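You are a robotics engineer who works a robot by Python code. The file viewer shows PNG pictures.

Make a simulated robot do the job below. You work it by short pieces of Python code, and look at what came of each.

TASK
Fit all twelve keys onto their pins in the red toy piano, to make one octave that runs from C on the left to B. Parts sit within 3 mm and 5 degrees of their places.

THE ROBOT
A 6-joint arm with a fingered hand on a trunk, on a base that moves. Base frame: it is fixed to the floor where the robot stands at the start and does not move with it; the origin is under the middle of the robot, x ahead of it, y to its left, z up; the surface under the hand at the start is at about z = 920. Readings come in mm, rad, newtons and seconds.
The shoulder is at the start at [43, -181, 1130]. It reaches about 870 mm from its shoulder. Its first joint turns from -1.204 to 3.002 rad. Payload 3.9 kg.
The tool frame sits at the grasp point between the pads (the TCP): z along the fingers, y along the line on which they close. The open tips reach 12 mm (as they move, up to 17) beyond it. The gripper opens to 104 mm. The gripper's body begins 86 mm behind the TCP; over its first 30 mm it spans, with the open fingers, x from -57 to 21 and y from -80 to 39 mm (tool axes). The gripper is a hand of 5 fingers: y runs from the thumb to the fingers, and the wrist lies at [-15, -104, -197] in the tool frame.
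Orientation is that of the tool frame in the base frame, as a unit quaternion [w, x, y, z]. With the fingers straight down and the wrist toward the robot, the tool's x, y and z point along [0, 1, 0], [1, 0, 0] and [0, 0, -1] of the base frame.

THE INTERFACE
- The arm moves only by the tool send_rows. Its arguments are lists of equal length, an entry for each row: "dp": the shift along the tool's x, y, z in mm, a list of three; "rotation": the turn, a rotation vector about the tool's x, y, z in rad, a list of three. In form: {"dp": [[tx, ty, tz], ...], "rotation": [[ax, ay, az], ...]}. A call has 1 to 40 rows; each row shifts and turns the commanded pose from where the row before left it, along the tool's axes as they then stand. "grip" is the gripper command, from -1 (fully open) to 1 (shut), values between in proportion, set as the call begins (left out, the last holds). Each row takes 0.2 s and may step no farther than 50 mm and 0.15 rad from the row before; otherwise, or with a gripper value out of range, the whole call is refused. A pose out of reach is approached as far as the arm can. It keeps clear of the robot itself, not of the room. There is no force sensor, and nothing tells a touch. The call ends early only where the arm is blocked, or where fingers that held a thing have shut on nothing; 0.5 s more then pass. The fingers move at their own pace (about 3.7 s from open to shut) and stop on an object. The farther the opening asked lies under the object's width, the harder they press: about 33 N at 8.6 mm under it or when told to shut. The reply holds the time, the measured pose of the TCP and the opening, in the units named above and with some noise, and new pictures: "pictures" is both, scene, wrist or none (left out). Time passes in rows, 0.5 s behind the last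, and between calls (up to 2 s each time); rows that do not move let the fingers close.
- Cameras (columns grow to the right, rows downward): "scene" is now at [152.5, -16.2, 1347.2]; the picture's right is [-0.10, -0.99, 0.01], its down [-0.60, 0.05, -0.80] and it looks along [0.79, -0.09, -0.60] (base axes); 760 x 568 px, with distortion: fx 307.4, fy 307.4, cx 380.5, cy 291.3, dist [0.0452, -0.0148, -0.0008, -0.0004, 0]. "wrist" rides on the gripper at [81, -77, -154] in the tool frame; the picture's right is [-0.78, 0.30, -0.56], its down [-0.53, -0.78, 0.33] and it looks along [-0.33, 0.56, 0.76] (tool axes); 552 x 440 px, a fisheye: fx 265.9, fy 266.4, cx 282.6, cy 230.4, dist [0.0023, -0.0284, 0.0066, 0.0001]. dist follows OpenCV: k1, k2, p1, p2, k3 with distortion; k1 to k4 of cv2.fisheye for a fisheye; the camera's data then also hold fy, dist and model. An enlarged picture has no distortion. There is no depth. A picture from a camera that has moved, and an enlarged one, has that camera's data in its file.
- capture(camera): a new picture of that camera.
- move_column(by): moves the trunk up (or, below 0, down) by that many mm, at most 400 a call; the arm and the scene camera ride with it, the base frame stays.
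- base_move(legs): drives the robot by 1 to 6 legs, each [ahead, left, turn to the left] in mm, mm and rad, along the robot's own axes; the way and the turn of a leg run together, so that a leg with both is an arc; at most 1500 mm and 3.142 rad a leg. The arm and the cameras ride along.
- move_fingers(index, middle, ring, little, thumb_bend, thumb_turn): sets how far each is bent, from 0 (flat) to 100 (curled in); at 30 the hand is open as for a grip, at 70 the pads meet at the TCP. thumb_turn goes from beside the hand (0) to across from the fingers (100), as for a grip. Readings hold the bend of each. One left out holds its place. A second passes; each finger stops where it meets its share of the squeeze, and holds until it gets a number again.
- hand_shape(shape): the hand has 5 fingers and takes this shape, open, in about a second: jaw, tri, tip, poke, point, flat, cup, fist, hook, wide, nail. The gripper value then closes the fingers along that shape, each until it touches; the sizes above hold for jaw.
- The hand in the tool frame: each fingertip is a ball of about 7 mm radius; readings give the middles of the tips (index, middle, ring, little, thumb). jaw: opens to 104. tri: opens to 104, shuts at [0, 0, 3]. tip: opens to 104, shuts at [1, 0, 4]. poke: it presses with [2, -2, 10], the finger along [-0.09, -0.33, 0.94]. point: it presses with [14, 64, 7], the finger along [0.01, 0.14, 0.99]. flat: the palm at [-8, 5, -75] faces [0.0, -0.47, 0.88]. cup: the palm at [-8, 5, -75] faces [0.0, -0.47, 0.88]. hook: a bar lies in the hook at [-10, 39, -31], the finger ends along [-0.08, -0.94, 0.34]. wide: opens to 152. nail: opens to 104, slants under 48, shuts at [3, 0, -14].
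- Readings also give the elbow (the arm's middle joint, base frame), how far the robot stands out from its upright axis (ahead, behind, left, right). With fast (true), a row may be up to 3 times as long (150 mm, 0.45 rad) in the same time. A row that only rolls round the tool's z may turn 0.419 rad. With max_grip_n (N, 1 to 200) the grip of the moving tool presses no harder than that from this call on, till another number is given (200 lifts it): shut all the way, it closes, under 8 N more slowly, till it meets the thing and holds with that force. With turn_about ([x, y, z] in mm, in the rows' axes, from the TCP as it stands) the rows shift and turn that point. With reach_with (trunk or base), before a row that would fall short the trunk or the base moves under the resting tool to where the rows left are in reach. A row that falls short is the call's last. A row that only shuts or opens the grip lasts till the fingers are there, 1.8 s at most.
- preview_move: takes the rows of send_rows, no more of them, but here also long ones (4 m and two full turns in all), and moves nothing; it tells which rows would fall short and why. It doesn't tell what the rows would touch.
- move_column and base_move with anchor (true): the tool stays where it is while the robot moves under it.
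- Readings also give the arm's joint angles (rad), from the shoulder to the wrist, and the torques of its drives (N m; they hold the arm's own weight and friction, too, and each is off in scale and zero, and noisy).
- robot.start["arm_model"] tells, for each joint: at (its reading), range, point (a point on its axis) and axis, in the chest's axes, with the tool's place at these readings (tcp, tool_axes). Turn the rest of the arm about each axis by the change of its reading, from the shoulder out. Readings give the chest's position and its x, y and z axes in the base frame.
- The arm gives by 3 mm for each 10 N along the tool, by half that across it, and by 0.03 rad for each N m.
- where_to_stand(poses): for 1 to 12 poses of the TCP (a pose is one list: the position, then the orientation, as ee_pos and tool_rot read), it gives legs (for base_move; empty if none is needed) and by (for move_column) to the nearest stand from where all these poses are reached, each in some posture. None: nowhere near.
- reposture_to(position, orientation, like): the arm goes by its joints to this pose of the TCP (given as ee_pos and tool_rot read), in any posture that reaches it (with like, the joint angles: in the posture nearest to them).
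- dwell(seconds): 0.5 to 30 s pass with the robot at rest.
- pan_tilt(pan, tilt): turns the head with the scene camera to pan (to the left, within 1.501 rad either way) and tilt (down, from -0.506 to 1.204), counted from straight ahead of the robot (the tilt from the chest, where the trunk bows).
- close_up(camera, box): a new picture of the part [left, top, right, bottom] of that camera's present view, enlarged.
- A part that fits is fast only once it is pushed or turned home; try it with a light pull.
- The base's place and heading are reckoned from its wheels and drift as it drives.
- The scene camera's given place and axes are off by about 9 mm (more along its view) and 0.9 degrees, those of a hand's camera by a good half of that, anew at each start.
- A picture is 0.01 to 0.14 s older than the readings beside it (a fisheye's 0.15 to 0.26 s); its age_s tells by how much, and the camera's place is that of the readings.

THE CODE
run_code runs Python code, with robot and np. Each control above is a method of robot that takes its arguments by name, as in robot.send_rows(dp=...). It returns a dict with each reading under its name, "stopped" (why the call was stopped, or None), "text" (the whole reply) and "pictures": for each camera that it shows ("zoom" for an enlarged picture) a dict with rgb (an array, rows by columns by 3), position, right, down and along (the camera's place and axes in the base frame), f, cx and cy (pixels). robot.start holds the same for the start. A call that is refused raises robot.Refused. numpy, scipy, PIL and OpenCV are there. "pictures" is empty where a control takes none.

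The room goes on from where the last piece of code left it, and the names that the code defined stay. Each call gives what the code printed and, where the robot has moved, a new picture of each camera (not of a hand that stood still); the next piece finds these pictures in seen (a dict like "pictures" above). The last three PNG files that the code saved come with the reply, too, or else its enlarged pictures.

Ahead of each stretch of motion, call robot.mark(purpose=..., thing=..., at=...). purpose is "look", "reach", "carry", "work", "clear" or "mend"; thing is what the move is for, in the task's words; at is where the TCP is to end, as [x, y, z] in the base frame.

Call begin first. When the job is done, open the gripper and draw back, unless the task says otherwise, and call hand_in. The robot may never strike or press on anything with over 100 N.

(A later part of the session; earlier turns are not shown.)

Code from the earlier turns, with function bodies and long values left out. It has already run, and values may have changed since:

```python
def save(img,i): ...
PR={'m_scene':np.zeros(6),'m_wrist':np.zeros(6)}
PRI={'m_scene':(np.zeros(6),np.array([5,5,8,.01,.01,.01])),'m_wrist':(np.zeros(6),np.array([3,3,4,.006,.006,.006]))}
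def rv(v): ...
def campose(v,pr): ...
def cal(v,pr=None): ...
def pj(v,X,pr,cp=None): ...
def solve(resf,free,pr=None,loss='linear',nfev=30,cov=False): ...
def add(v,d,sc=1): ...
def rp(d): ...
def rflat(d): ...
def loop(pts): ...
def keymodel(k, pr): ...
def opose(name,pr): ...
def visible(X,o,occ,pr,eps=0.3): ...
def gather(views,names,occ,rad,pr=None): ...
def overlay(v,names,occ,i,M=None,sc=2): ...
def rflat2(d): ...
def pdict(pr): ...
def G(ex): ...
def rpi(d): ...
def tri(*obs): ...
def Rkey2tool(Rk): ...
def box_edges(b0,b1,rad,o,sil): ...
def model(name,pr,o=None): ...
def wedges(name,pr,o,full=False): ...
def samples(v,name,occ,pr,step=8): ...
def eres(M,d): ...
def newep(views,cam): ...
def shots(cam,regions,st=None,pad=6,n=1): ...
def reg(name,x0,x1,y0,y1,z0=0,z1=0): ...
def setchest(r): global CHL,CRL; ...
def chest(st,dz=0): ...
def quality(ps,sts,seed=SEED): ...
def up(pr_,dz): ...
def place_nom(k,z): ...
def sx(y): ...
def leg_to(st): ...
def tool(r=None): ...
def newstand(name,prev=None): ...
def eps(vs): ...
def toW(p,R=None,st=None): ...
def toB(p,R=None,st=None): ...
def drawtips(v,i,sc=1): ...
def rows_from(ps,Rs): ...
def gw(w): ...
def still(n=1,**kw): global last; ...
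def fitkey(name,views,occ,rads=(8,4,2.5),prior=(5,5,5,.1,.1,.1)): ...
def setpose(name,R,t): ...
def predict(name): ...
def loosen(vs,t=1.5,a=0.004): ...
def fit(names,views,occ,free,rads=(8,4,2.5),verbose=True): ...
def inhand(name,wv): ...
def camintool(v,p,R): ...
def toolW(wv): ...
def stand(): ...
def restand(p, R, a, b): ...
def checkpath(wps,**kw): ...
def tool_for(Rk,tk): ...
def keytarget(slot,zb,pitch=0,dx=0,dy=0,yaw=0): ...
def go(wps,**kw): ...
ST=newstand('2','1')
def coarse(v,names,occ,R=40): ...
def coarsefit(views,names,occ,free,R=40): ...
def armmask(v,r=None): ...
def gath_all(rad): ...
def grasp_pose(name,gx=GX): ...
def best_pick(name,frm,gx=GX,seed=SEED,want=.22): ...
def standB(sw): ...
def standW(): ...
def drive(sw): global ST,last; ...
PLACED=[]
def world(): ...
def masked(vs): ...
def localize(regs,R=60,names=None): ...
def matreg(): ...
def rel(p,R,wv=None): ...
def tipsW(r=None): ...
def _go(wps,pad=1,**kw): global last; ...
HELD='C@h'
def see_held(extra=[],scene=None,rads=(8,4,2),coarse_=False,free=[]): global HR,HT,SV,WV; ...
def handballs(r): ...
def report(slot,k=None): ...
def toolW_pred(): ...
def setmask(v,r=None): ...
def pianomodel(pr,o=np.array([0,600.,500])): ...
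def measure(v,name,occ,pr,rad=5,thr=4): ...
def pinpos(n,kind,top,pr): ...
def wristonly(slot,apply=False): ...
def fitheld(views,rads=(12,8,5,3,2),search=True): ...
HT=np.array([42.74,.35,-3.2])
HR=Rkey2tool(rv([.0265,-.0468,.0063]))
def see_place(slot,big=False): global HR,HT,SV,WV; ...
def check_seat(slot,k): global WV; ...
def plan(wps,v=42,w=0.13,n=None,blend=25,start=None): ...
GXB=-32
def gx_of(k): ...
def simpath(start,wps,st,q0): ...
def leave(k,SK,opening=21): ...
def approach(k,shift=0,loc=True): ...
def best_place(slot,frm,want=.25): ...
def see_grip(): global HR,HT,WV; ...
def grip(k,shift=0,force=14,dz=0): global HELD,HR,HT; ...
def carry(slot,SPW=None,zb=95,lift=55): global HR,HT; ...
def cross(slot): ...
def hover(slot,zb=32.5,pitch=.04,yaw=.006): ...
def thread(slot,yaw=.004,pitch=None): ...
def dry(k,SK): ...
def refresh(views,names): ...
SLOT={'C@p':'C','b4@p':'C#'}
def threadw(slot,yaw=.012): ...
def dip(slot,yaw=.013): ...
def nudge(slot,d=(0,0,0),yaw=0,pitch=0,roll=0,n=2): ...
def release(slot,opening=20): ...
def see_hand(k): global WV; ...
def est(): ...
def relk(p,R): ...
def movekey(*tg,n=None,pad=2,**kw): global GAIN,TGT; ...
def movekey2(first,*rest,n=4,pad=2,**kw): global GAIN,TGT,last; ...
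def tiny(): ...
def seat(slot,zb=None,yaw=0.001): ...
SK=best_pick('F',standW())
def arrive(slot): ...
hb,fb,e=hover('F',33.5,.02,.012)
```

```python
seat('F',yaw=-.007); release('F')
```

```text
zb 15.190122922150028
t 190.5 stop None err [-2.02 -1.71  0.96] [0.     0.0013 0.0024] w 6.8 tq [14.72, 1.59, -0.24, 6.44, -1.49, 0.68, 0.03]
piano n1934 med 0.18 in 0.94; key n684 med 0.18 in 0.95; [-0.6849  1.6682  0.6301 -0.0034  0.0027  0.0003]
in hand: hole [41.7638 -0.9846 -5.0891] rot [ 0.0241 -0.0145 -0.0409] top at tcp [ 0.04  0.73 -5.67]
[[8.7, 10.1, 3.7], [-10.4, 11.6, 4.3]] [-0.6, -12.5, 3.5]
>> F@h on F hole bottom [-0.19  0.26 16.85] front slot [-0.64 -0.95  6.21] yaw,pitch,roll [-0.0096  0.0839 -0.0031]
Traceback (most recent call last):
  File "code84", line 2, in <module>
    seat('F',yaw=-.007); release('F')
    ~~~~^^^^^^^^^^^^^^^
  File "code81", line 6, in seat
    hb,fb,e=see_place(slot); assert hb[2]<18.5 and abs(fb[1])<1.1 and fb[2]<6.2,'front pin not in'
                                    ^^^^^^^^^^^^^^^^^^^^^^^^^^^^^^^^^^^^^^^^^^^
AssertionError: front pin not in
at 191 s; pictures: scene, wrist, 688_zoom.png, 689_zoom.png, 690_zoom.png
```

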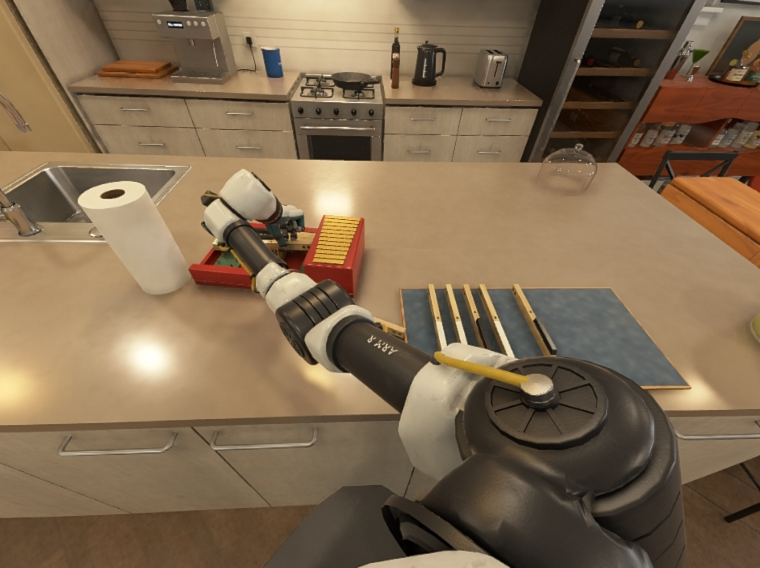

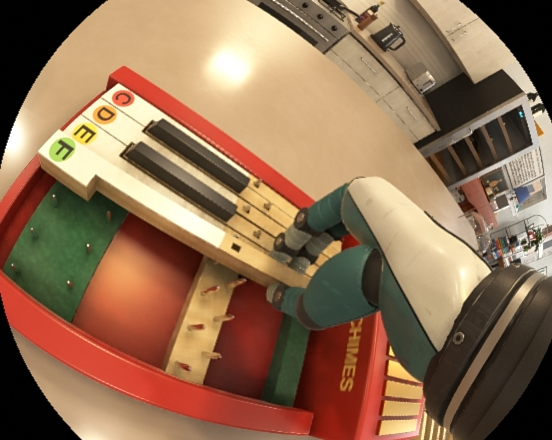

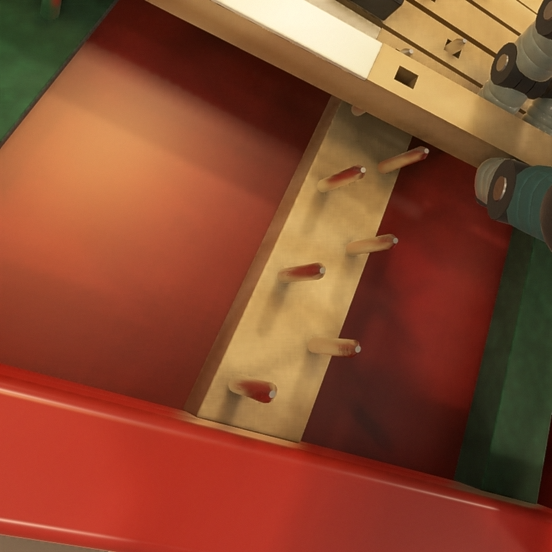

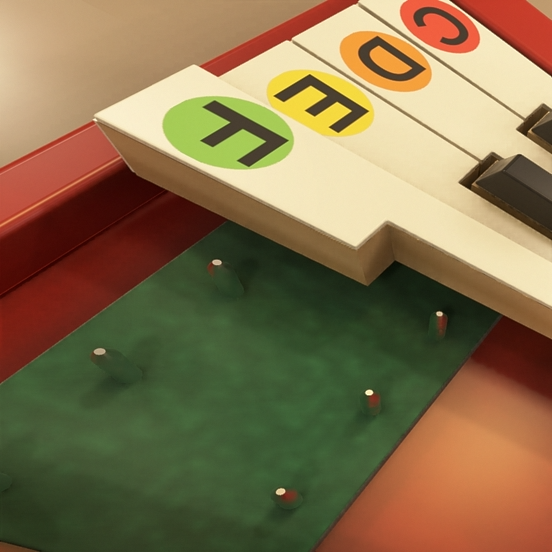

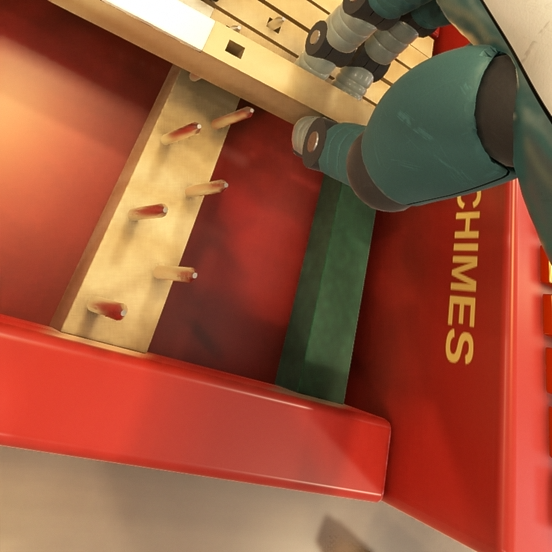

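```python
hb,fb,e=nudge('F',(0,0,-.3),yaw=.008); assert fb[2]<6 and abs(fb[1])<1.1
release('F')
```

```text
t 191.4 stop None pos [791.5 349.9 986.1] err [ 0.38 -0.63 -0.7 ] [ 0.003  -0.0004 -0.0021] w 6.8 q [1.005, 0.152, 0.0, 0.75, -0.473, -1.347, 0.869] tq [14.62, 2.12, -0.49, 7.0, -1.34, 0.44, -0.05]
piano n1964 med 0.17 in 0.94; key n677 med 0.17 in 0.95; [ 0.1616  2.51    0.0161 -0.0019  0.0008 -0.0013]
in hand: hole [41.8314 -1.114  -4.4376] rot [ 0.0233 -0.0277 -0.0435] top at tcp [ 0.06  0.72 -5.58]
[[8.7, 10.1, 3.7], [-10.4, 11.6, 4.3]] [-0.6, -12.5, 3.5]
>> F@h on F hole bottom [ 0.18  0.15 15.  ] front slot [-0.43  0.42  2.65] yaw,pitch,roll [ 0.0021  0.0974 -0.0019]
t 192.9 None [791.4, 349.6, 986.1] w 18.7 [[8.9, 16.9, 4.1], [-8.0, 16.6, 4.2], [-24.9, -6.5, -56.7], [-36.2, -7.9, -61.6], [0.3, -17.9, 3.0]] [62.0, 62.0, 95.0, 96.0, 63.0, 100.0]
w124:F@p 168/0.22/1.00; w124:F@p 160/0.11/0.97; w124:F@p 113/0.14/1.00; w124:F@p 80/0.09/1.00;
  o_F@p [789.2727 392.8545 973.5322   1.3788   0.0019   0.0054] sd [0.1435 0.1248 0.3269 0.0016 0.0033 0.002 ]
>> F@p on F hole bottom [-0.76  0.27  0.09] front slot [-0.76  0.37 -0.1 ] yaw,pitch,roll [0.0008 0.0015 0.0051]
at 193 s; pictures: scene, wrist, z1.png
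```

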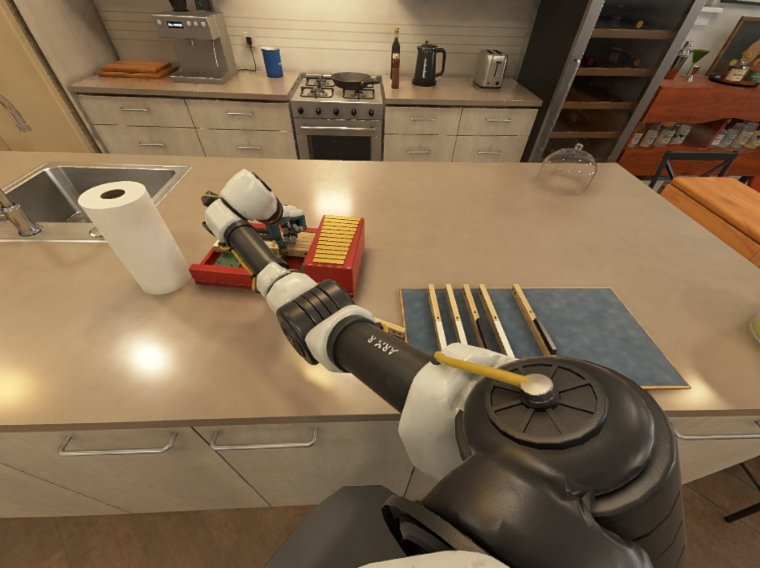

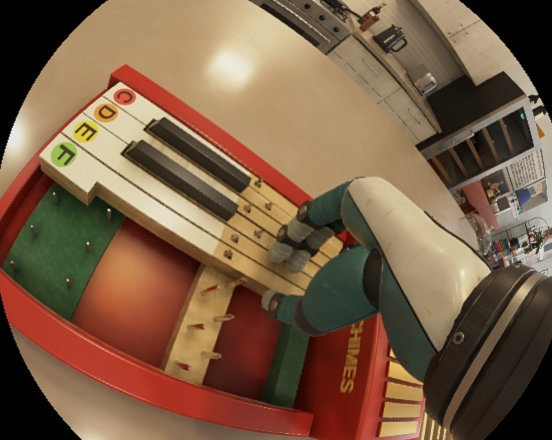

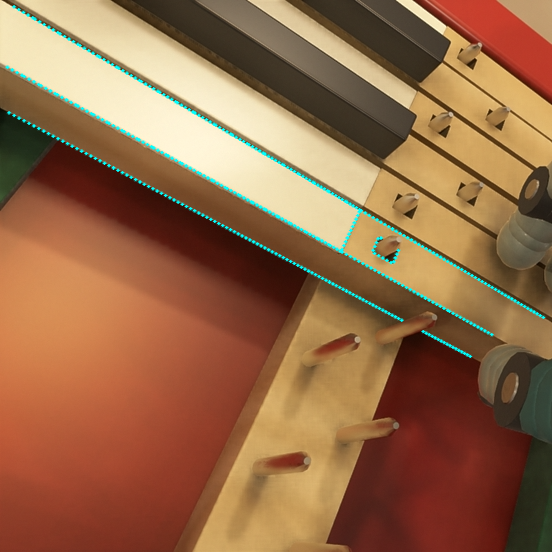

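```python
NAME='black key for F sharp'
SK=best_pick('b2',standW(),GXB); dry('b2',SK)
leave('b2',SK,opening=20); approach('b2',0)
assert abs(inhand('b2',WV)[0][1])<4
grip('b2',0,force=15,dz=.9); carry('F#',best_place('F#',standW(),want=.3)); tiny()
```

```text
stand [ 19.9  150.     0.32] quality 0.22 [   0.44    0.99    1.21    1.54   -1.71   -1.4    45.75 1130.15]
after drive [ 779.8158  -32.3513 1055.    ] err 0.0 margin 0.25 step 0.16
t 194.1 stop None pos [ 791.6  352.  1055.9] err [0.2 2.4 0.9] [-0.0047 -0.0037  0.0019] w 18.7 q [1.072, 0.175, 0.0, 0.873, -0.394, -1.489, 0.796] tq [14.69, 1.62, -0.27, 6.63, -1.44, 0.83, -0.01]
t 195.9 drive None [ 27.174 152.297   0.32 ] want [ 19.9  150.     0.32]
shift [16 -7] 0.62; shift [ 8 -2] 0.61; 
s125:b5 92/0.54/0.88; s125:P 286/0.14/0.97; s125:C@p 77/0.27/0.79; s125:b4@p 129/0.30/0.95; s125:D@p 84/0.17/0.93; s125:b3@p 126/0.26/0.98; s125:E@p 105/0.19/1.00; s125:F@p 134/0.11/1.00; s125:b2 35/0.16/1.00;
  st_15 [-6.9009 -0.0731  0.0121] sd [0.2009 0.3396 0.0004]
  e_s125 [ 0.0001 -0.      0.0483 -0.0001 -0.0001  0.    ] sd [0.1    0.1    0.0896 0.0002 0.0002 0.0003]
rows 21 max err 0.0 min margin 0.30 max step 0.17 min elbow z 1078 | every row is in reach fingertips at the last pose, as now bent (base frame): [[570.0, -203.0, 963.0], [588.0, -204.0, 963.0], [602.0, -229.0, 1022.0], [613.0, -231.0, 1029.0], [577.0, -239.0, 964.0]]
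t 200.6 stop None pos [ 577.4 -220.6  967.4] err [-0.3  -0.78  1.13] [-0.     -0.002  -0.0036] w 18.4 q [0.386, 1.08, 0.0, 1.307, 1.649, -1.682, -1.328] tq [6.99, 13.05, -0.34, 3.59, 0.03, 0.35, -0.02]
fit n517 med 0.25 in 0.97 [ 0.2177  0.8106  1.495  -0.0001  0.0021  0.0006] {'B': [531.044, -124.432, 947.932, 3.092], 'b2': [541.39, -211.542, 947.982, 3.098]}
in hand: hole [31.928   1.4955 20.7644] rot [-0.0017  0.0037  0.0042] top at tcp [ 0.    1.36 20.88]
true [ 573.1591 -214.2643  968.8654] read [ 573.1155 -213.699   967.4   ] [[8.9, 16.9, 4.1], [-8.0, 16.6, 4.2], [-25.5, -6.7, -55.5], [-36.2, -7.9, -61.6], [0.3, -17.9, 3.0]]
in hand: hole [31.928   1.4955 20.7644] rot [-0.0017  0.0037  0.0042] top at tcp [ 0.    1.36 20.88]
t 201.9 stop None pos [ 578.2 -218.4  941.7] err [ 0.62  0.84 -0.02] [-0.004   0.0065 -0.0022] w 18.4 q [0.391, 1.028, 0.0, 1.258, 1.597, -1.679, -1.37] tq [7.12, 12.97, -0.48, 4.05, 0.16, 0.29, -0.01]
t 203.3 None [577.9, -218.7, 941.6] w 7.0 [[8.9, 11.4, 3.1], [-9.2, 11.4, 4.0], [-25.2, -6.5, -60.5], [-36.0, -7.2, -65.7], [0.0, -10.4, 3.5]] [66.0, 67.0, 99.0, 99.0, 68.0, 100.0]
w128:b2@h 193/0.51/0.95; w128:b2@h 170/0.42/0.99;
  o_b2@h [ 540.0252 -211.1683  949.0348    3.088     0.0121    0.0391] sd [0.0921 0.1915 0.366  0.0022 0.0042 0.002 ]
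in hand: hole [32.1762  1.5535 -7.1148] rot [ 0.0423 -0.0167  0.0142] top at tcp [ 0.01  1.11 -7.66]
stand [ 21.88 180.     0.72] quality 0.30 [   1.      0.07    0.74   -0.52   -1.32    0.84   60.84 1125.73]
rows 21 max err 0.0 min margin 0.29 max step 0.17 min elbow z 1069 | every row is in reach fingertips at the last pose, as now bent (base frame): [[801.0, 16.0, 1059.0], [791.0, 1.0, 1059.0], [766.0, 0.0, 1123.0], [759.0, -9.0, 1128.0], [778.0, 21.0, 1059.0]]
t 208.3 stop None pos [ 787.9   14.9 1064. ] err [ 1.58 -1.41  1.53] [-0.0013 -0.0038 -0.0011] w 7.3 q [1.077, 0.082, 0.0, 0.883, -0.463, -1.478, 0.777] tq [15.11, 1.68, -0.34, 6.96, -1.35, 0.81, -0.05]
t 210.3 drive None [ 17.794 174.737   0.724] want [ 21.88 180.     0.72]
at 210 s; pictures: scene, wrist, z1.png
```

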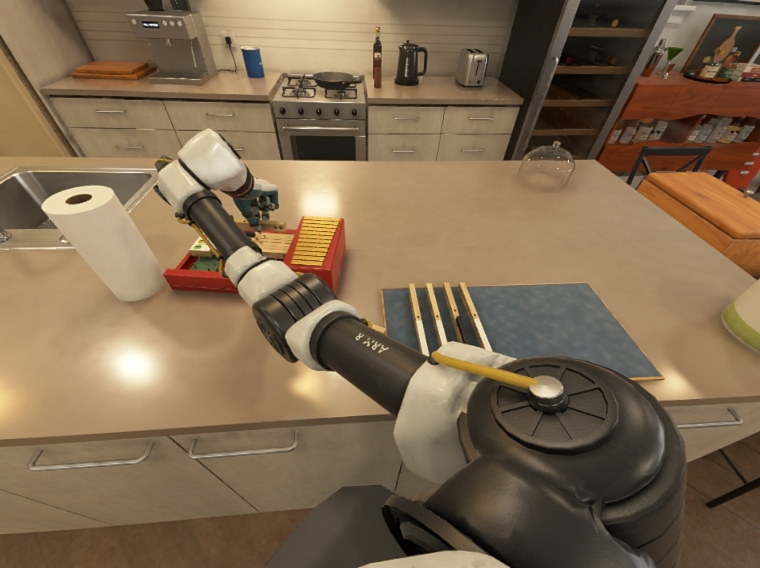

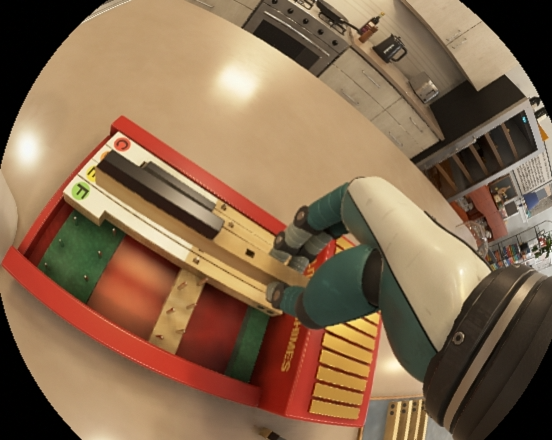

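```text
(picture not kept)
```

```python
arrive('F#'); hb,fb,e=hover('F#',33,.03,.013); assert np.abs(hb[:2]).max()<3
thread('F#',yaw=.016); save(WV[3]['rgb'],1)
```

```text
shift [-16   4] 0.65; shift [-15   2] 0.74; 
s129:P 68/0.11/0.99; s129:C@p 35/0.12/1.00; s129:b4@p 34/0.18/1.00; s129:D@p 27/0.22/1.00; s129:P 84/0.14/0.95; s129:C@p 44/0.10/1.00; s129:b4@p 40/0.20/1.00; s129:D@p 32/0.20/1.00;
  st_16 [-8.4575  0.6586  0.0034] sd [0.3913 0.5726 0.0007]
  e_s129 [-0.0002  0.0001  0.0239 -0.0001 -0.0001 -0.    ] sd [0.1    0.1    0.0937 0.0002 0.0002 0.0003]
piano n2510 med 0.18 in 0.96; key n488 med 0.12 in 0.91; [-0.6263  1.1143  0.3508 -0.0027  0.0018 -0.0001]
in hand: hole [31.6014  0.4298 -5.7858] rot [ 0.0273 -0.0042 -0.0245] top at tcp [ 0.01  1.21 -5.91]
[[8.6, 10.5, 4.1], [-9.2, 11.4, 4.0]] [-0.3, -11.0, 3.3]
>> b2@h on F# hole bottom [-0.52  1.36 95.23] front slot [-0.55  2.89 93.55] yaw,pitch,roll [ 0.015   0.0165 -0.0007]
t 212.0 stop None pos [ 778.8  347.5 1001.6] err [ 1.21 -0.35  0.3 ] [-0.      0.0035 -0.0003] w 7.3 q [1.014, 0.079, 0.0, 0.794, -0.478, -1.354, 0.853] tq [15.12, 1.72, -0.41, 7.22, -1.45, 0.62, -0.06]
piano n2401 med 0.23 in 0.94; key n609 med 0.15 in 0.95; [-1.0257  1.6569 -1.7359 -0.001   0.0017 -0.0006]
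in hand: hole [31.6679  0.195  -6.259 ] rot [ 0.0298 -0.0104 -0.0224] top at tcp [ 0.01  0.91 -6.58]
[[8.6, 10.5, 4.1], [-9.2, 11.4, 4.0]] [-0.3, -11.0, 3.3]
>> b2@h on F# hole bottom [ 1.09 -0.14 32.75] front slot [ 1.03  1.2  29.31] yaw,pitch,roll [0.0132 0.0338 0.0014]
t 213.5 stop None err [-0.87 -0.08 -1.03] [-0.0029 -0.0024  0.0033] w 7.3 tq [15.55, 0.97, -0.33, 6.71, -1.49, 0.61, 0.01]
piano n2356 med 0.23 in 0.95; key n610 med 0.11 in 0.94; [-0.5778  0.6102 -0.4623 -0.0017  0.0027  0.    ]
in hand: hole [31.7051  0.0412 -6.6039] rot [ 0.0282 -0.0124 -0.021 ] top at tcp [ 0.01  0.71 -6.99]
[[8.6, 10.5, 4.1], [-9.2, 11.4, 4.0]] [-0.3, -11.0, 3.3]
>> b2@h on F# hole bottom [-0.32  0.32 22.13] front slot [-0.58  0.59 14.78] yaw,pitch,roll [ 0.0026  0.0721 -0.0059]
at 214 s; pictures: scene, wrist, z1.png
```

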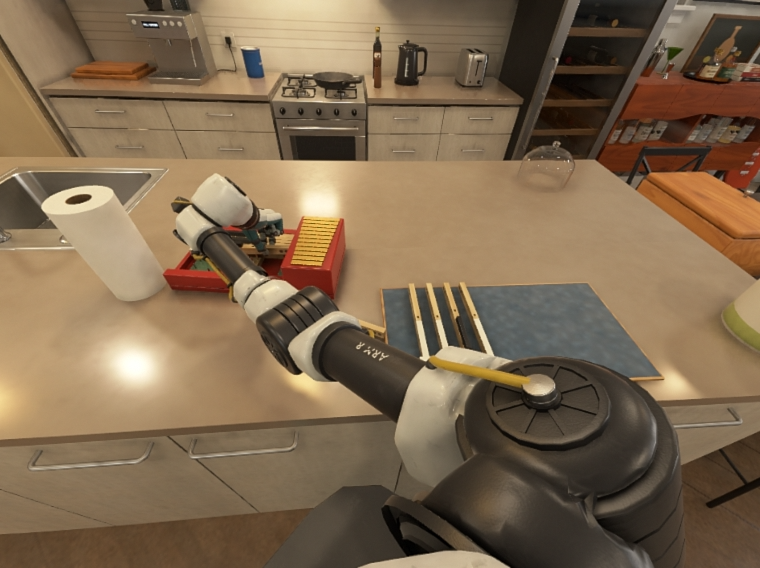

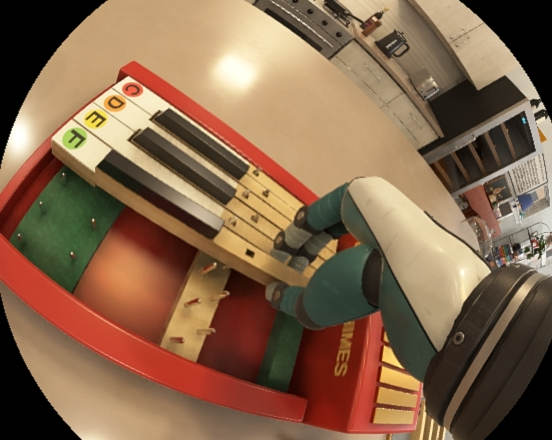

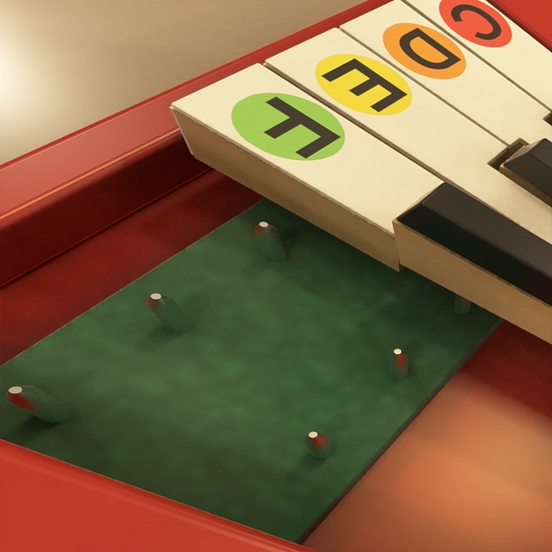

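```python
seat('F#',yaw=.003); release('F#')
```

```text
zb 16.2
t 215.2 stop None err [-0.88 -0.51  0.66] [ 0.0039  0.0007 -0.0024] w 7.4 tq [14.76, 1.15, -0.29, 6.25, -1.28, 0.42, -0.07]
piano n2382 med 0.24 in 0.95; key n597 med 0.12 in 0.90; [-0.8126  0.8388 -0.3617 -0.0015  0.0003 -0.0017]
in hand: hole [32.0857 -0.0584 -6.6314] rot [ 0.0283 -0.0179 -0.0191] top at tcp [ 0.01  0.56 -7.2 ]
[[9.2, 9.7, 4.1], [-9.2, 11.4, 4.0]] [-0.3, -11.0, 3.3]
>> b2@h on F# hole bottom [ 0.18  0.   16.55] front slot [-0.72  0.02  3.05] yaw,pitch,roll [0.0001 0.1327 0.0013]
t 216.8 None [776.9, 348.4, 986.3] w 20.7 [[7.5, 18.6, 4.4], [-8.1, 16.9, 3.9], [-24.5, -5.8, -56.5], [-36.4, -8.5, -61.4], [0.5, -18.6, 2.5]] [60.0, 62.0, 96.0, 96.0, 62.0, 100.0]
w134:b2@p 202/0.11/0.99; w134:b2@p 163/0.09/0.93; w134:b2@p 128/0.06/0.98; w134:b2@p 89/0.14/0.99;
  o_b2@p [773.5225 380.6947 973.7411   1.3835  -0.01     0.0072] sd [0.1373 0.0707 0.2732 0.0019 0.0037 0.0014]
>> b2@p on F# hole bottom [ 0.52 -0.03  0.29] front slot [0.51 0.53 1.34] yaw,pitch,roll [ 0.0055 -0.0103  0.0069]
at 217 s; pictures: scene, wrist, z1.png
```

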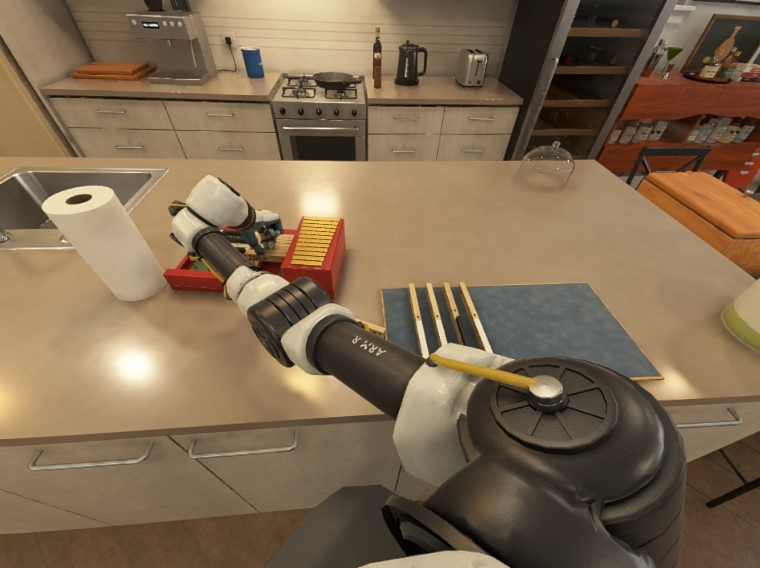

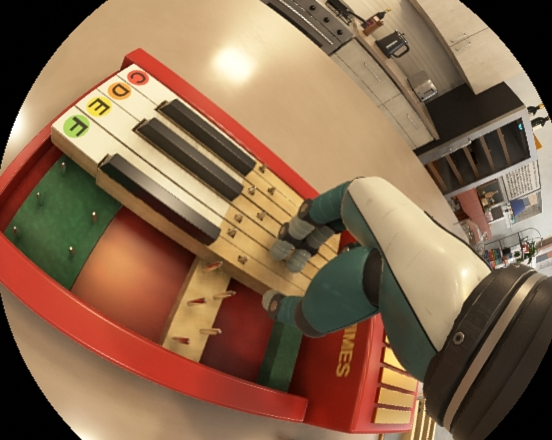

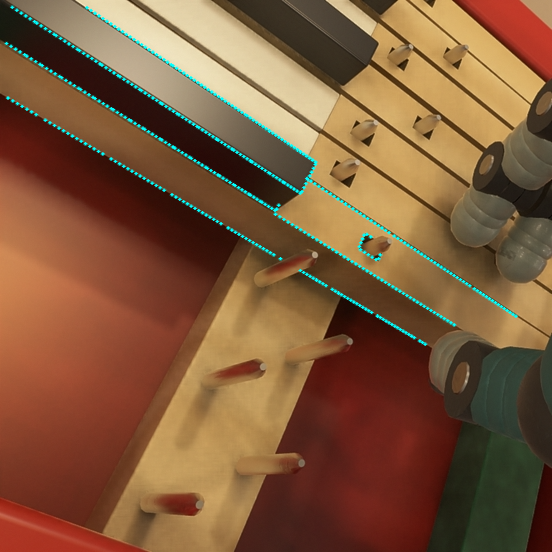

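```python
NAME='G key'
SK=best_pick('G',standW()); dry('G',SK)
leave('G',SK,opening=17.5); approach('G',-1.0)
def audit(names=None,extra=[]):
    names=names or PLACED
    sv=masked(shots('scene',[reg('P',20,165,-95,95,0,25),reg('P',-125,30,-95,95,0,25),reg('P',-230,-100,-100,100,0,60)],ST,n=2)); loosen(sv,1,.002)
    keep={'o_'+k:PR['o_'+k].copy() for k in PLACED}
    for k in PLACED:
        setpose(k,*keytarget(SLOT[k],0)); PRI['o_'+k]=(PR['o_'+k].copy(),np.array([1,.5,2,.004,.02,.01])); PR['o_'+k]=keep['o_'+k]
    fit(['P']+PLACED,sv+extra,world(),eps(sv+extra)+['o_'+k for k in PLACED],rads=(5,3,2),verbose=False)
    for k in names: report(SLOT[k],k)
    return sv
sv=audit(); save(sv[0]['rgb'],1); save(sv[1]['rgb'],2)
```

```text
stand [ 21.55 175.     0.4 ] quality 0.25 [   0.25    0.97    1.63    1.54   -1.5    -1.     56.12 1107.09]
after drive [ 788.7864  110.1565 1055.    ] err 0.0 margin 0.39 step 0.16
t 218.1 stop None pos [ 777.1  347.4 1055.3] err [ 0.2 -1.   0.3] [-0.0019 -0.0041 -0.002 ] w 17.1 q [1.094, 0.087, 0.0, 0.833, -0.438, -1.47, 0.803] tq [14.66, 0.88, -0.57, 6.58, -1.28, 0.74, 0.03]
t 219.8 drive None [ 21.65  177.46    0.387] want [ 21.55 175.     0.4 ]
shift [14 -5] 0.62; shift [10  1] 0.77; 
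s135:b5 80/0.34/0.95; s135:P 227/0.21/0.94; s135:C@p 60/0.31/0.98; s135:b4@p 127/0.28/0.94; s135:D@p 85/0.30/0.94; s135:b3@p 125/0.22/0.99; s135:E@p 104/0.19/1.00; s135:F@p 68/0.35/0.90; s135:b2@p 144/0.43/0.89; s135:B 43/0.20/1.00;
  st_17 [-7.3463  0.5317  0.0109] sd [0.2011 0.3637 0.0004]
  e_s135 [ 0.0001 -0.      0.0775  0.     -0.0002  0.    ] sd [0.1    0.1    0.089  0.0003 0.0002 0.0003]
rows 20 max err 0.0 min margin 0.41 max step 0.16 min elbow z 1062 | every row is in reach fingertips at the last pose, as now bent (base frame): [[577.0, -32.0, 964.0], [595.0, -34.0, 964.0], [609.0, -58.0, 1023.0], [620.0, -61.0, 1030.0], [584.0, -65.0, 965.0]]
t 224.9 stop None pos [584.2 -48.8 968.2] err [-1.29  0.35  1.95] [-0.0042 -0.0018  0.0035] w 17.1 q [0.246, 1.037, 0.0, 1.688, 1.595, -1.485, -0.944] tq [7.5, 10.8, -0.41, 2.87, -0.21, 0.47, 0.04]
fit n507 med 0.16 in 1.00 [-1.4446 -0.2788 -0.0415 -0.0007  0.0001 -0.0009] {'A': [539.501, 5.447, 947.955, 3.076], 'G': [536.604, -38.457, 947.944, 3.075], 'B': [530.969, -124.461, 947.926, 3.092], 'b1': [549.66, -83.466, 947.957, 3.076]}
in hand: hole [39.9085  1.7437 20.1452] rot [ 0.003   0.0023 -0.0035] top at tcp [ 0.    1.88 20.24]
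true [576.2442 -43.0359 968.1738] read [577.3504 -41.9038 968.2   ] [[8.9, 16.5, 4.9], [-8.6, 16.2, 4.3], [-25.2, -7.5, -55.2], [-35.8, -9.1, -61.8], [0.1, -16.5, 3.0]]
>> C@p on C hole bottom [-0.19 -0.81 -0.49] front slot [-0.19 -1.15 -0.31] yaw,pitch,roll [-0.0027 -0.0014  0.0002]
>> b4@p on C# hole bottom [-0.17 -0.68  0.12] front slot [-0.17 -0.77  0.4 ] yaw,pitch,roll [-0.0009 -0.0028 -0.0006]
>> D@p on D hole bottom [-0.57 -1.08 -0.15] front slot [-0.57 -1.03 -0.21] yaw,pitch,roll [ 0.0004  0.0005 -0.0027]
>> b3@p on D# hole bottom [ 0.05 -0.51  0.14] front slot [ 0.05 -0.47  0.25] yaw,pitch,roll [ 0.0003 -0.0011 -0.0027]
>> E@p on E hole bottom [-0.45 -0.81 -0.16] front slot [-0.45 -0.67 -0.21] yaw,pitch,roll [0.0011 0.0004 0.0044]
>> F@p on F hole bottom [-0.11 -0.42 -0.55] front slot [-0.11 -0.46 -0.43] yaw,pitch,roll [-0.0003 -0.0009  0.0169]
>> b2@p on F# hole bottom [-0.16  0.79  0.99] front slot [-0.16  0.47  0.8 ] yaw,pitch,roll [-0.0032  0.0019  0.0049]
at 225 s; pictures: scene, wrist, z1.png, z2.png
```

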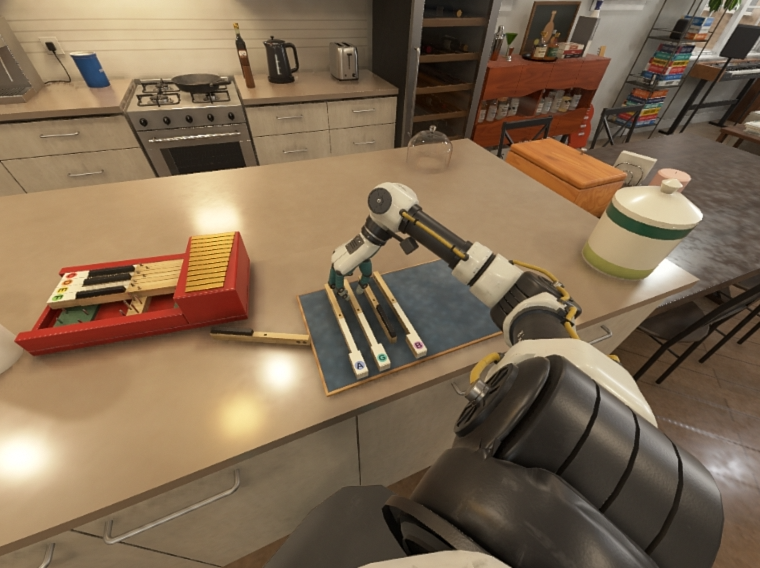

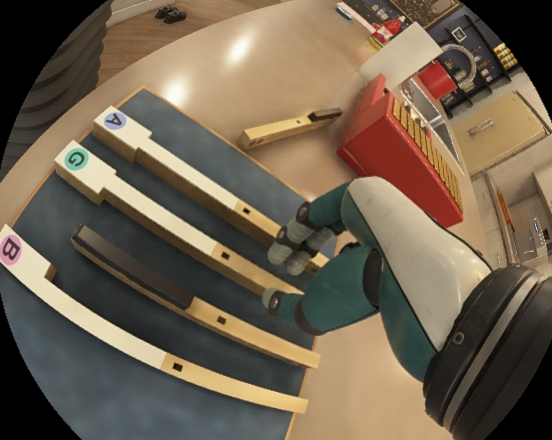

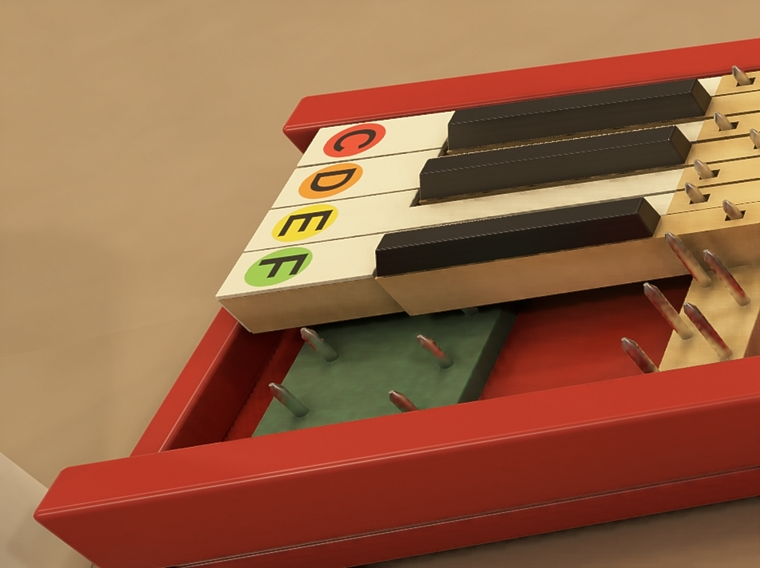

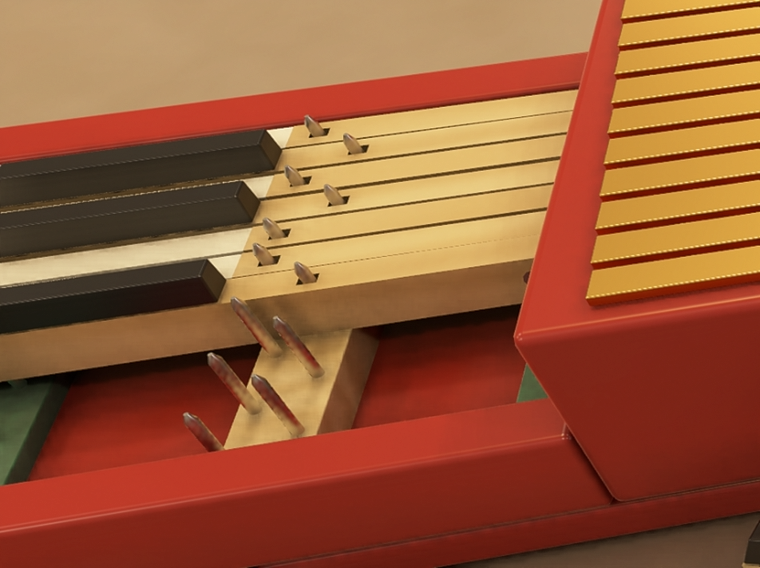

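```python
def reset_placed():
    for k in PLACED:
        setpose(k,*keytarget(SLOT[k],0.1,dx=-.5)); PRI['o_'+k]=(PR['o_'+k].copy(),np.array([.8,.3,.05,.003,.0005,.008]))
def refresh(views,names):
    for k in names:
        o=PR['o_'+k].copy(); setpose(k,*keytarget(SLOT[k],0.1,dx=-.3)); PRI['o_'+k]=(PR['o_'+k].copy(),np.array([.8,.3,.05,.003,.0005,.008])); PR['o_'+k]=o
    oc=world()+([HELD] if HELD.replace('@h','@p') not in PLACED else [])
    fit(['P']+PLACED,views,oc,eps(views)+['o_'+k for k in names],rads=(5,2.5),verbose=False)
def arrive(slot):
    localize([reg('P',-30,165,-100,100),reg('P',-230,-60,-100,100,0,60)],names=['P']+PLACED); out=see_place(slot,big=True)
    refresh(WV,PLACED); p,R=toolW(WV); setpose(HELD,R@HR,p+R@HT); report(slot); report(SLOT[PLACED[-1]],PLACED[-1]); report(SLOT[PLACED[-2]],PLACED[-2])
reset_placed()
grip('G',-1.7,force=15,dz=.3); carry('G',best_place('G',standW(),want=.3)); tiny()
```

```text
t 226.2 stop None pos [587.4 -48.8 942.5] err [ 1.05 -0.11 -0.07] [ 0.0031  0.0015 -0.0025] w 17.1 q [0.255, 0.969, 0.0, 1.635, 1.532, -1.508, -0.997] tq [6.9, 10.99, -0.24, 3.7, 0.03, 0.62, -0.08]
t 227.6 None [587.4, -48.9, 942.3] w 8.3 [[8.2, 11.7, 3.8], [-7.2, 11.2, 4.2], [-25.7, -6.5, -61.7], [-35.8, -7.5, -66.7], [0.2, -10.8, 1.7]] [67.0, 67.0, 99.0, 100.0, 67.0, 100.0]
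w139:G@h 160/0.22/1.00; w139:G@h 127/0.11/0.99;
  o_G@h [536.6746 -37.0294 946.9403   3.0741  -0.0135   0.0478] sd [0.1564 0.2956 0.598  0.0027 0.0054 0.0031]
in hand: hole [42.3477  2.5831 -3.9382] rot [0.0434 0.0096 0.0067] top at tcp [ 0.    2.29 -3.54]
stand [ 23.2  200.     0.64] quality 0.31 [   1.01   -0.02    0.74   -0.59   -1.34    0.82   61.72 1127.91]
rows 20 max err 0.0 min margin 0.38 max step 0.16 min elbow z 1052 | every row is in reach fingertips at the last pose, as now bent (base frame): [[790.0, 147.0, 1062.0], [783.0, 133.0, 1062.0], [758.0, 127.0, 1128.0], [752.0, 117.0, 1133.0], [767.0, 150.0, 1063.0]]
t 232.8 stop None pos [ 776.5  145.2 1066.5] err [-0.55  0.44  0.75] [-0.0021  0.0045  0.0054] w 8.3 q [1.051, -0.002, 0.0, 0.956, -0.494, -1.51, 0.745] tq [14.94, 0.95, -0.13, 6.71, -1.33, 0.72, -0.06]
t 234.8 drive None [ 20.285 199.844   0.648] want [ 23.2  200.     0.64]
at 235 s; pictures: scene, wrist, z1.png
```

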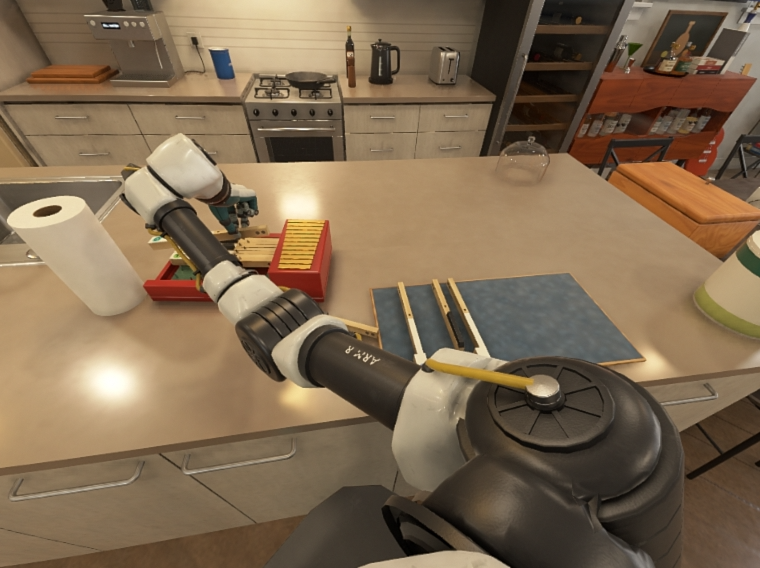

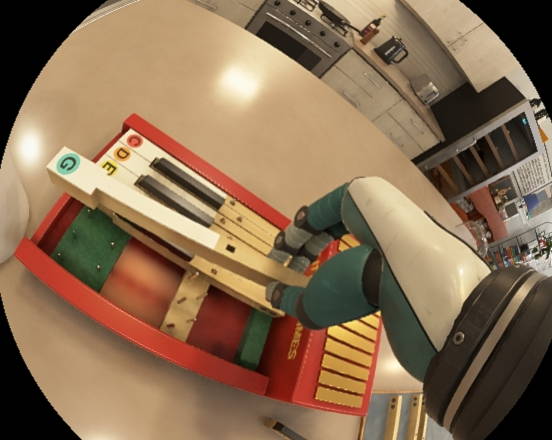

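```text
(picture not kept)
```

```python
def fitheld(views,rads=(12,8,5,3,2),search=True,pts=(-.04,0,.04)):
    k=HELD
    p,R=toolW(WV); cand=[]
    for yw in np.arange(-.08,.081,.01):
        for pt in PTS:
            D=rv([0,pt,yw]); c=np.array([0,0,3.]); setpose(k,R@D@HR,p+R@(c+D@(HT-c))); M=gather(views[:2],[k],[k],4); cand.append((np.sum(np.exp(-eres(M,PR)**2/12)) if M else 0,PR['o_'+k].copy()))
    cand.sort(key=lambda a:-a[0]); best=None
    for sc,o in cand[:6]:
        PR['o_'+k]=o.copy(); PRI['o_'+k]=(o.copy(),np.array([3,3,3,.1,.1,.05])); M=fit([k],views,world()+[k],['o_'+k],rads=rads,verbose=False); e=np.abs(eres(M,PR))
        if best is None or np.sum(e<.7)>best[0]: best=(np.sum(e<.7),PR['o_'+k].copy())
        if np.mean(e<1)>.9 and len(e)>125*min(len(views),3): break
    PR['o_'+k]=best[1]; PRI['o_'+k]=(best[1].copy(),np.array([3,3,3,.1,.1,.05]))
    return fit([k],views,world()+[k],['o_'+k],rads=(2,))
PTS=(-.2,-.16,-.12,-.08,-.04,0,.04)
arrive('G'); PTS=(-.04,0,.04)
overlay(WV[0],[HELD]+world(),[HELD]+world(),1,sc=2); overlay(WV[1],[HELD]+world(),[HELD]+world(),2,sc=1)
```

```text
shift [-11   3] 0.63; shift [-9  2] 0.67; 
s140:P 50/0.42/0.88; s140:C@p 40/0.67/0.95; s140:b4@p 44/0.26/1.00; s140:D@p 39/0.41/1.00; s140:b3@p 36/0.06/1.00; s140:E@p 31/0.31/1.00; s140:P 97/0.36/0.95; s140:C@p 54/0.72/0.85; s140:b4@p 57/0.36/1.00; s140:D@p 49/0.48/1.00; s140:b3@p 45/0.12/1.00; s140:E@p 37/0.40/1.00;
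  st_18 [-8.188  -0.0714  0.0069] sd [0.3754 0.5906 0.0007]
  e_s140 [-0.0001 -0.0001  0.0169 -0.0001 -0.0002 -0.    ] sd [0.1    0.1    0.0944 0.0002 0.0002 0.0003]
piano n2294 med 0.38 in 0.81; key n580 med 0.16 in 0.93; [ 1.2791  1.9092 -0.5728 -0.0008  0.0038 -0.0002]
in hand: hole [43.0292 -0.1442  1.9956] rot [ 0.0448 -0.1234 -0.0414] top at tcp [ 0.36  1.75 -3.26]
[[9.7, 10.8, 3.3], [-9.7, 10.9, 4.5]] [0.1, -10.5, 2.2]
>> G@h on G hole bottom [-1.58  3.16 90.64] front slot [-2.8   8.08 73.8 ] yaw,pitch,roll [0.0391 0.133  0.022 ]
>> G@h on G hole bottom [-1.51  3.34 90.94] front slot [-2.74  8.21 73.99] yaw,pitch,roll [0.0387 0.1339 0.0189]
>> b2@p on F# hole bottom [ 0.12 -0.19  0.1 ] front slot [ 0.12 -0.42  0.11] yaw,pitch,roll [-0.0022 -0.0001  0.0068]
>> F@p on F hole bottom [-0.76  0.01  0.1 ] front slot [-0.76 -0.34  0.1 ] yaw,pitch,roll [-0.0027  0.     -0.0045]
at 235 s; pictures: z1.png, z2.png
```

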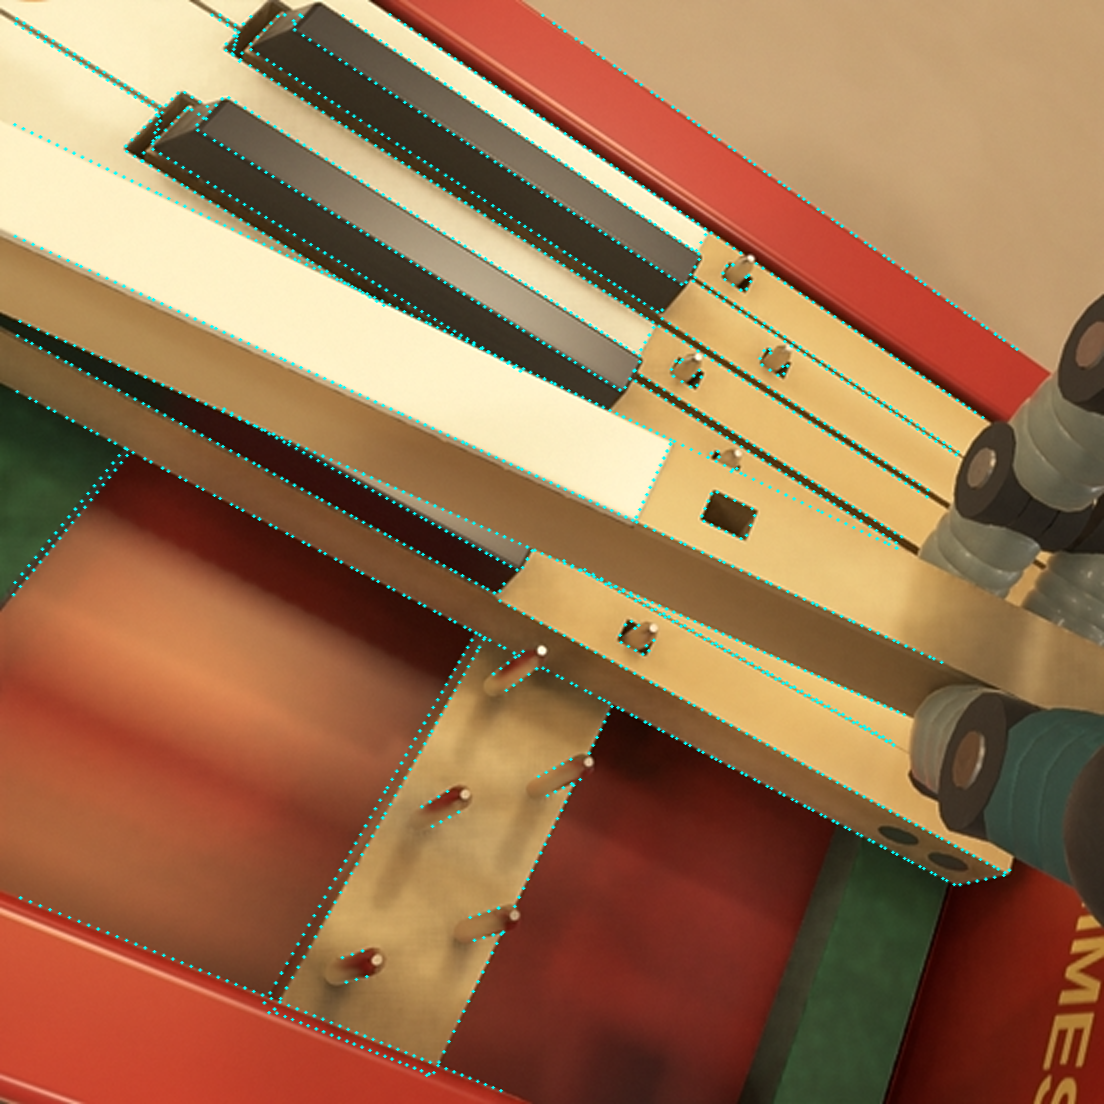

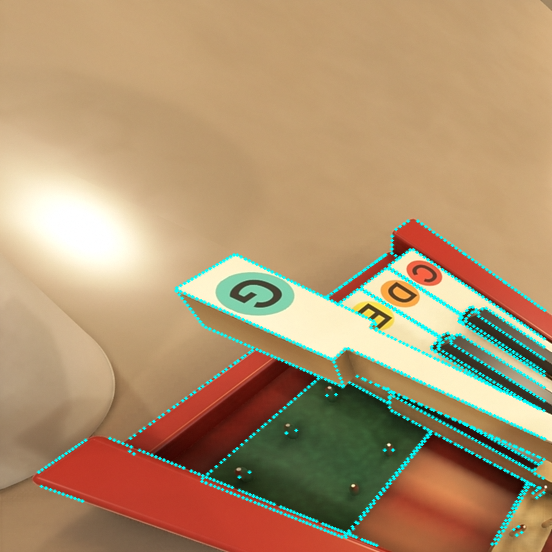

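```python
movekey(keytarget('G',70,.05,yaw=.016),keytarget('G',35,.012,yaw=.016),n=9,blend=10); see_place('G'); tiny()
```

```text
t 237.0 stop None pos [ 764.   352.  1005.4] err [-1.68  1.01 -0.96] [ 0.0037  0.0029 -0.0009] w 8.2 q [0.901, 0.023, 0.0, 1.035, -0.422, -1.372, 0.853] tq [14.97, 1.33, -0.72, 6.99, -1.38, 0.8, -0.02]
piano n2059 med 0.27 in 0.94; key n710 med 0.13 in 0.96; [ 0.3131  1.1947 -0.6971 -0.001   0.0005  0.0002]
in hand: hole [42.8286 -0.4217  2.4054] rot [ 0.0494 -0.1301 -0.0498] top at tcp [ 0.41  1.84 -3.09]
[[9.7, 10.8, 3.3], [-9.7, 10.9, 4.5]] [0.1, -10.5, 2.2]
>> G@h on G hole bottom [-0.4   0.67 33.54] front slot [-0.46  3.84 31.56] yaw,pitch,roll [0.0249 0.0156 0.0071]
at 237 s; pictures: scene, wrist, z1.png
```

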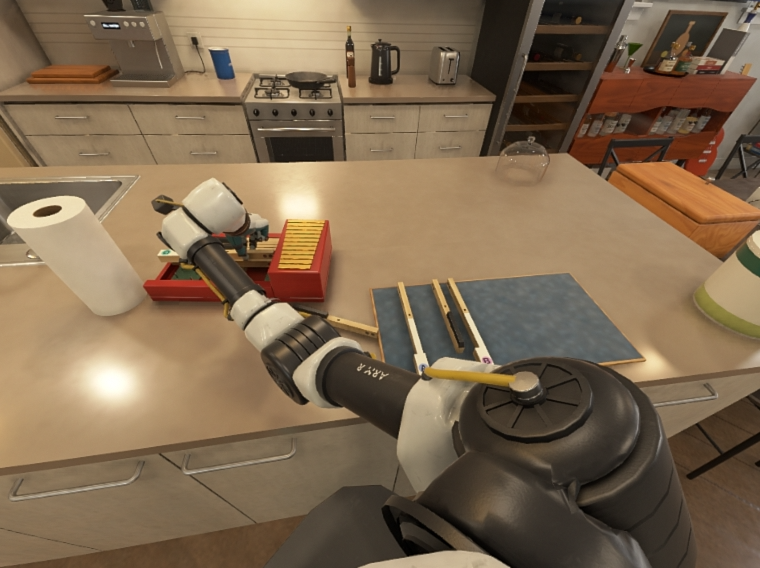

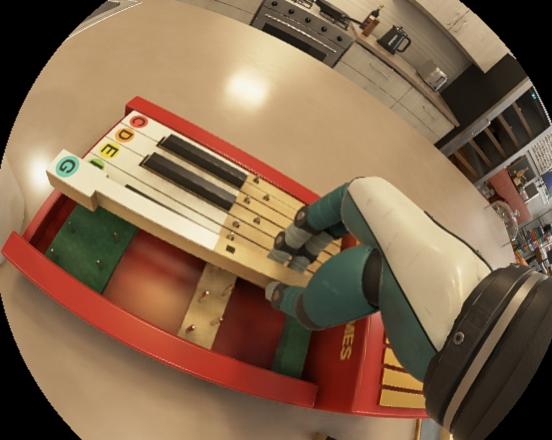

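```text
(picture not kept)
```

```python
threadw('G',yaw=.011); dip('G',yaw=.011); tiny()
```

```text
t 238.5 stop None err [ 1.81 -2.36 -0.85] [-0.0035 -0.0077  0.0002] w 7.8 tq [14.16, 1.27, -0.23, 7.07, -1.35, 0.82, -0.04]
piano n2206 med 0.25 in 0.93; key n746 med 0.18 in 0.97; [-0.0777  1.4311  0.0988 -0.      0.0012  0.0001]
in hand: hole [42.6063 -0.7958  5.0498] rot [ 0.0526 -0.1722 -0.0651] top at tcp [ 0.72  2.15 -2.17]
[[8.5, 10.2, 3.7], [-7.5, 11.4, 2.8]] [0.1, -10.5, 2.2]
>> G@h on G hole bottom [-1.07 -0.47 21.49] front slot [-1.33  2.88 14.02] yaw,pitch,roll [0.0265 0.0588 0.0004]
Traceback (most recent call last):
  File "code93", line 2, in <module>
    threadw('G',yaw=.011); dip('G',yaw=.011); tiny()
    ~~~~~~~^^^^^^^^^^^^^^
  File "code68", line 10, in threadw
    hb,fb,e=see_place(slot); assert hb[2]<26 and abs(hb[1])<1.1 and abs(e[1]-.012)<.025 and abs(fb[1])<7,'not threaded'
                                    ^^^^^^^^^^^^^^^^^^^^^^^^^^^^^^^^^^^^^^^^^^^^^^^^^^^^^^^^^^^^^^^^^^^^
AssertionError: not threaded
at 239 s; pictures: scene, wrist, 817_zoom.png, 818_zoom.png, 819_zoom.png
```

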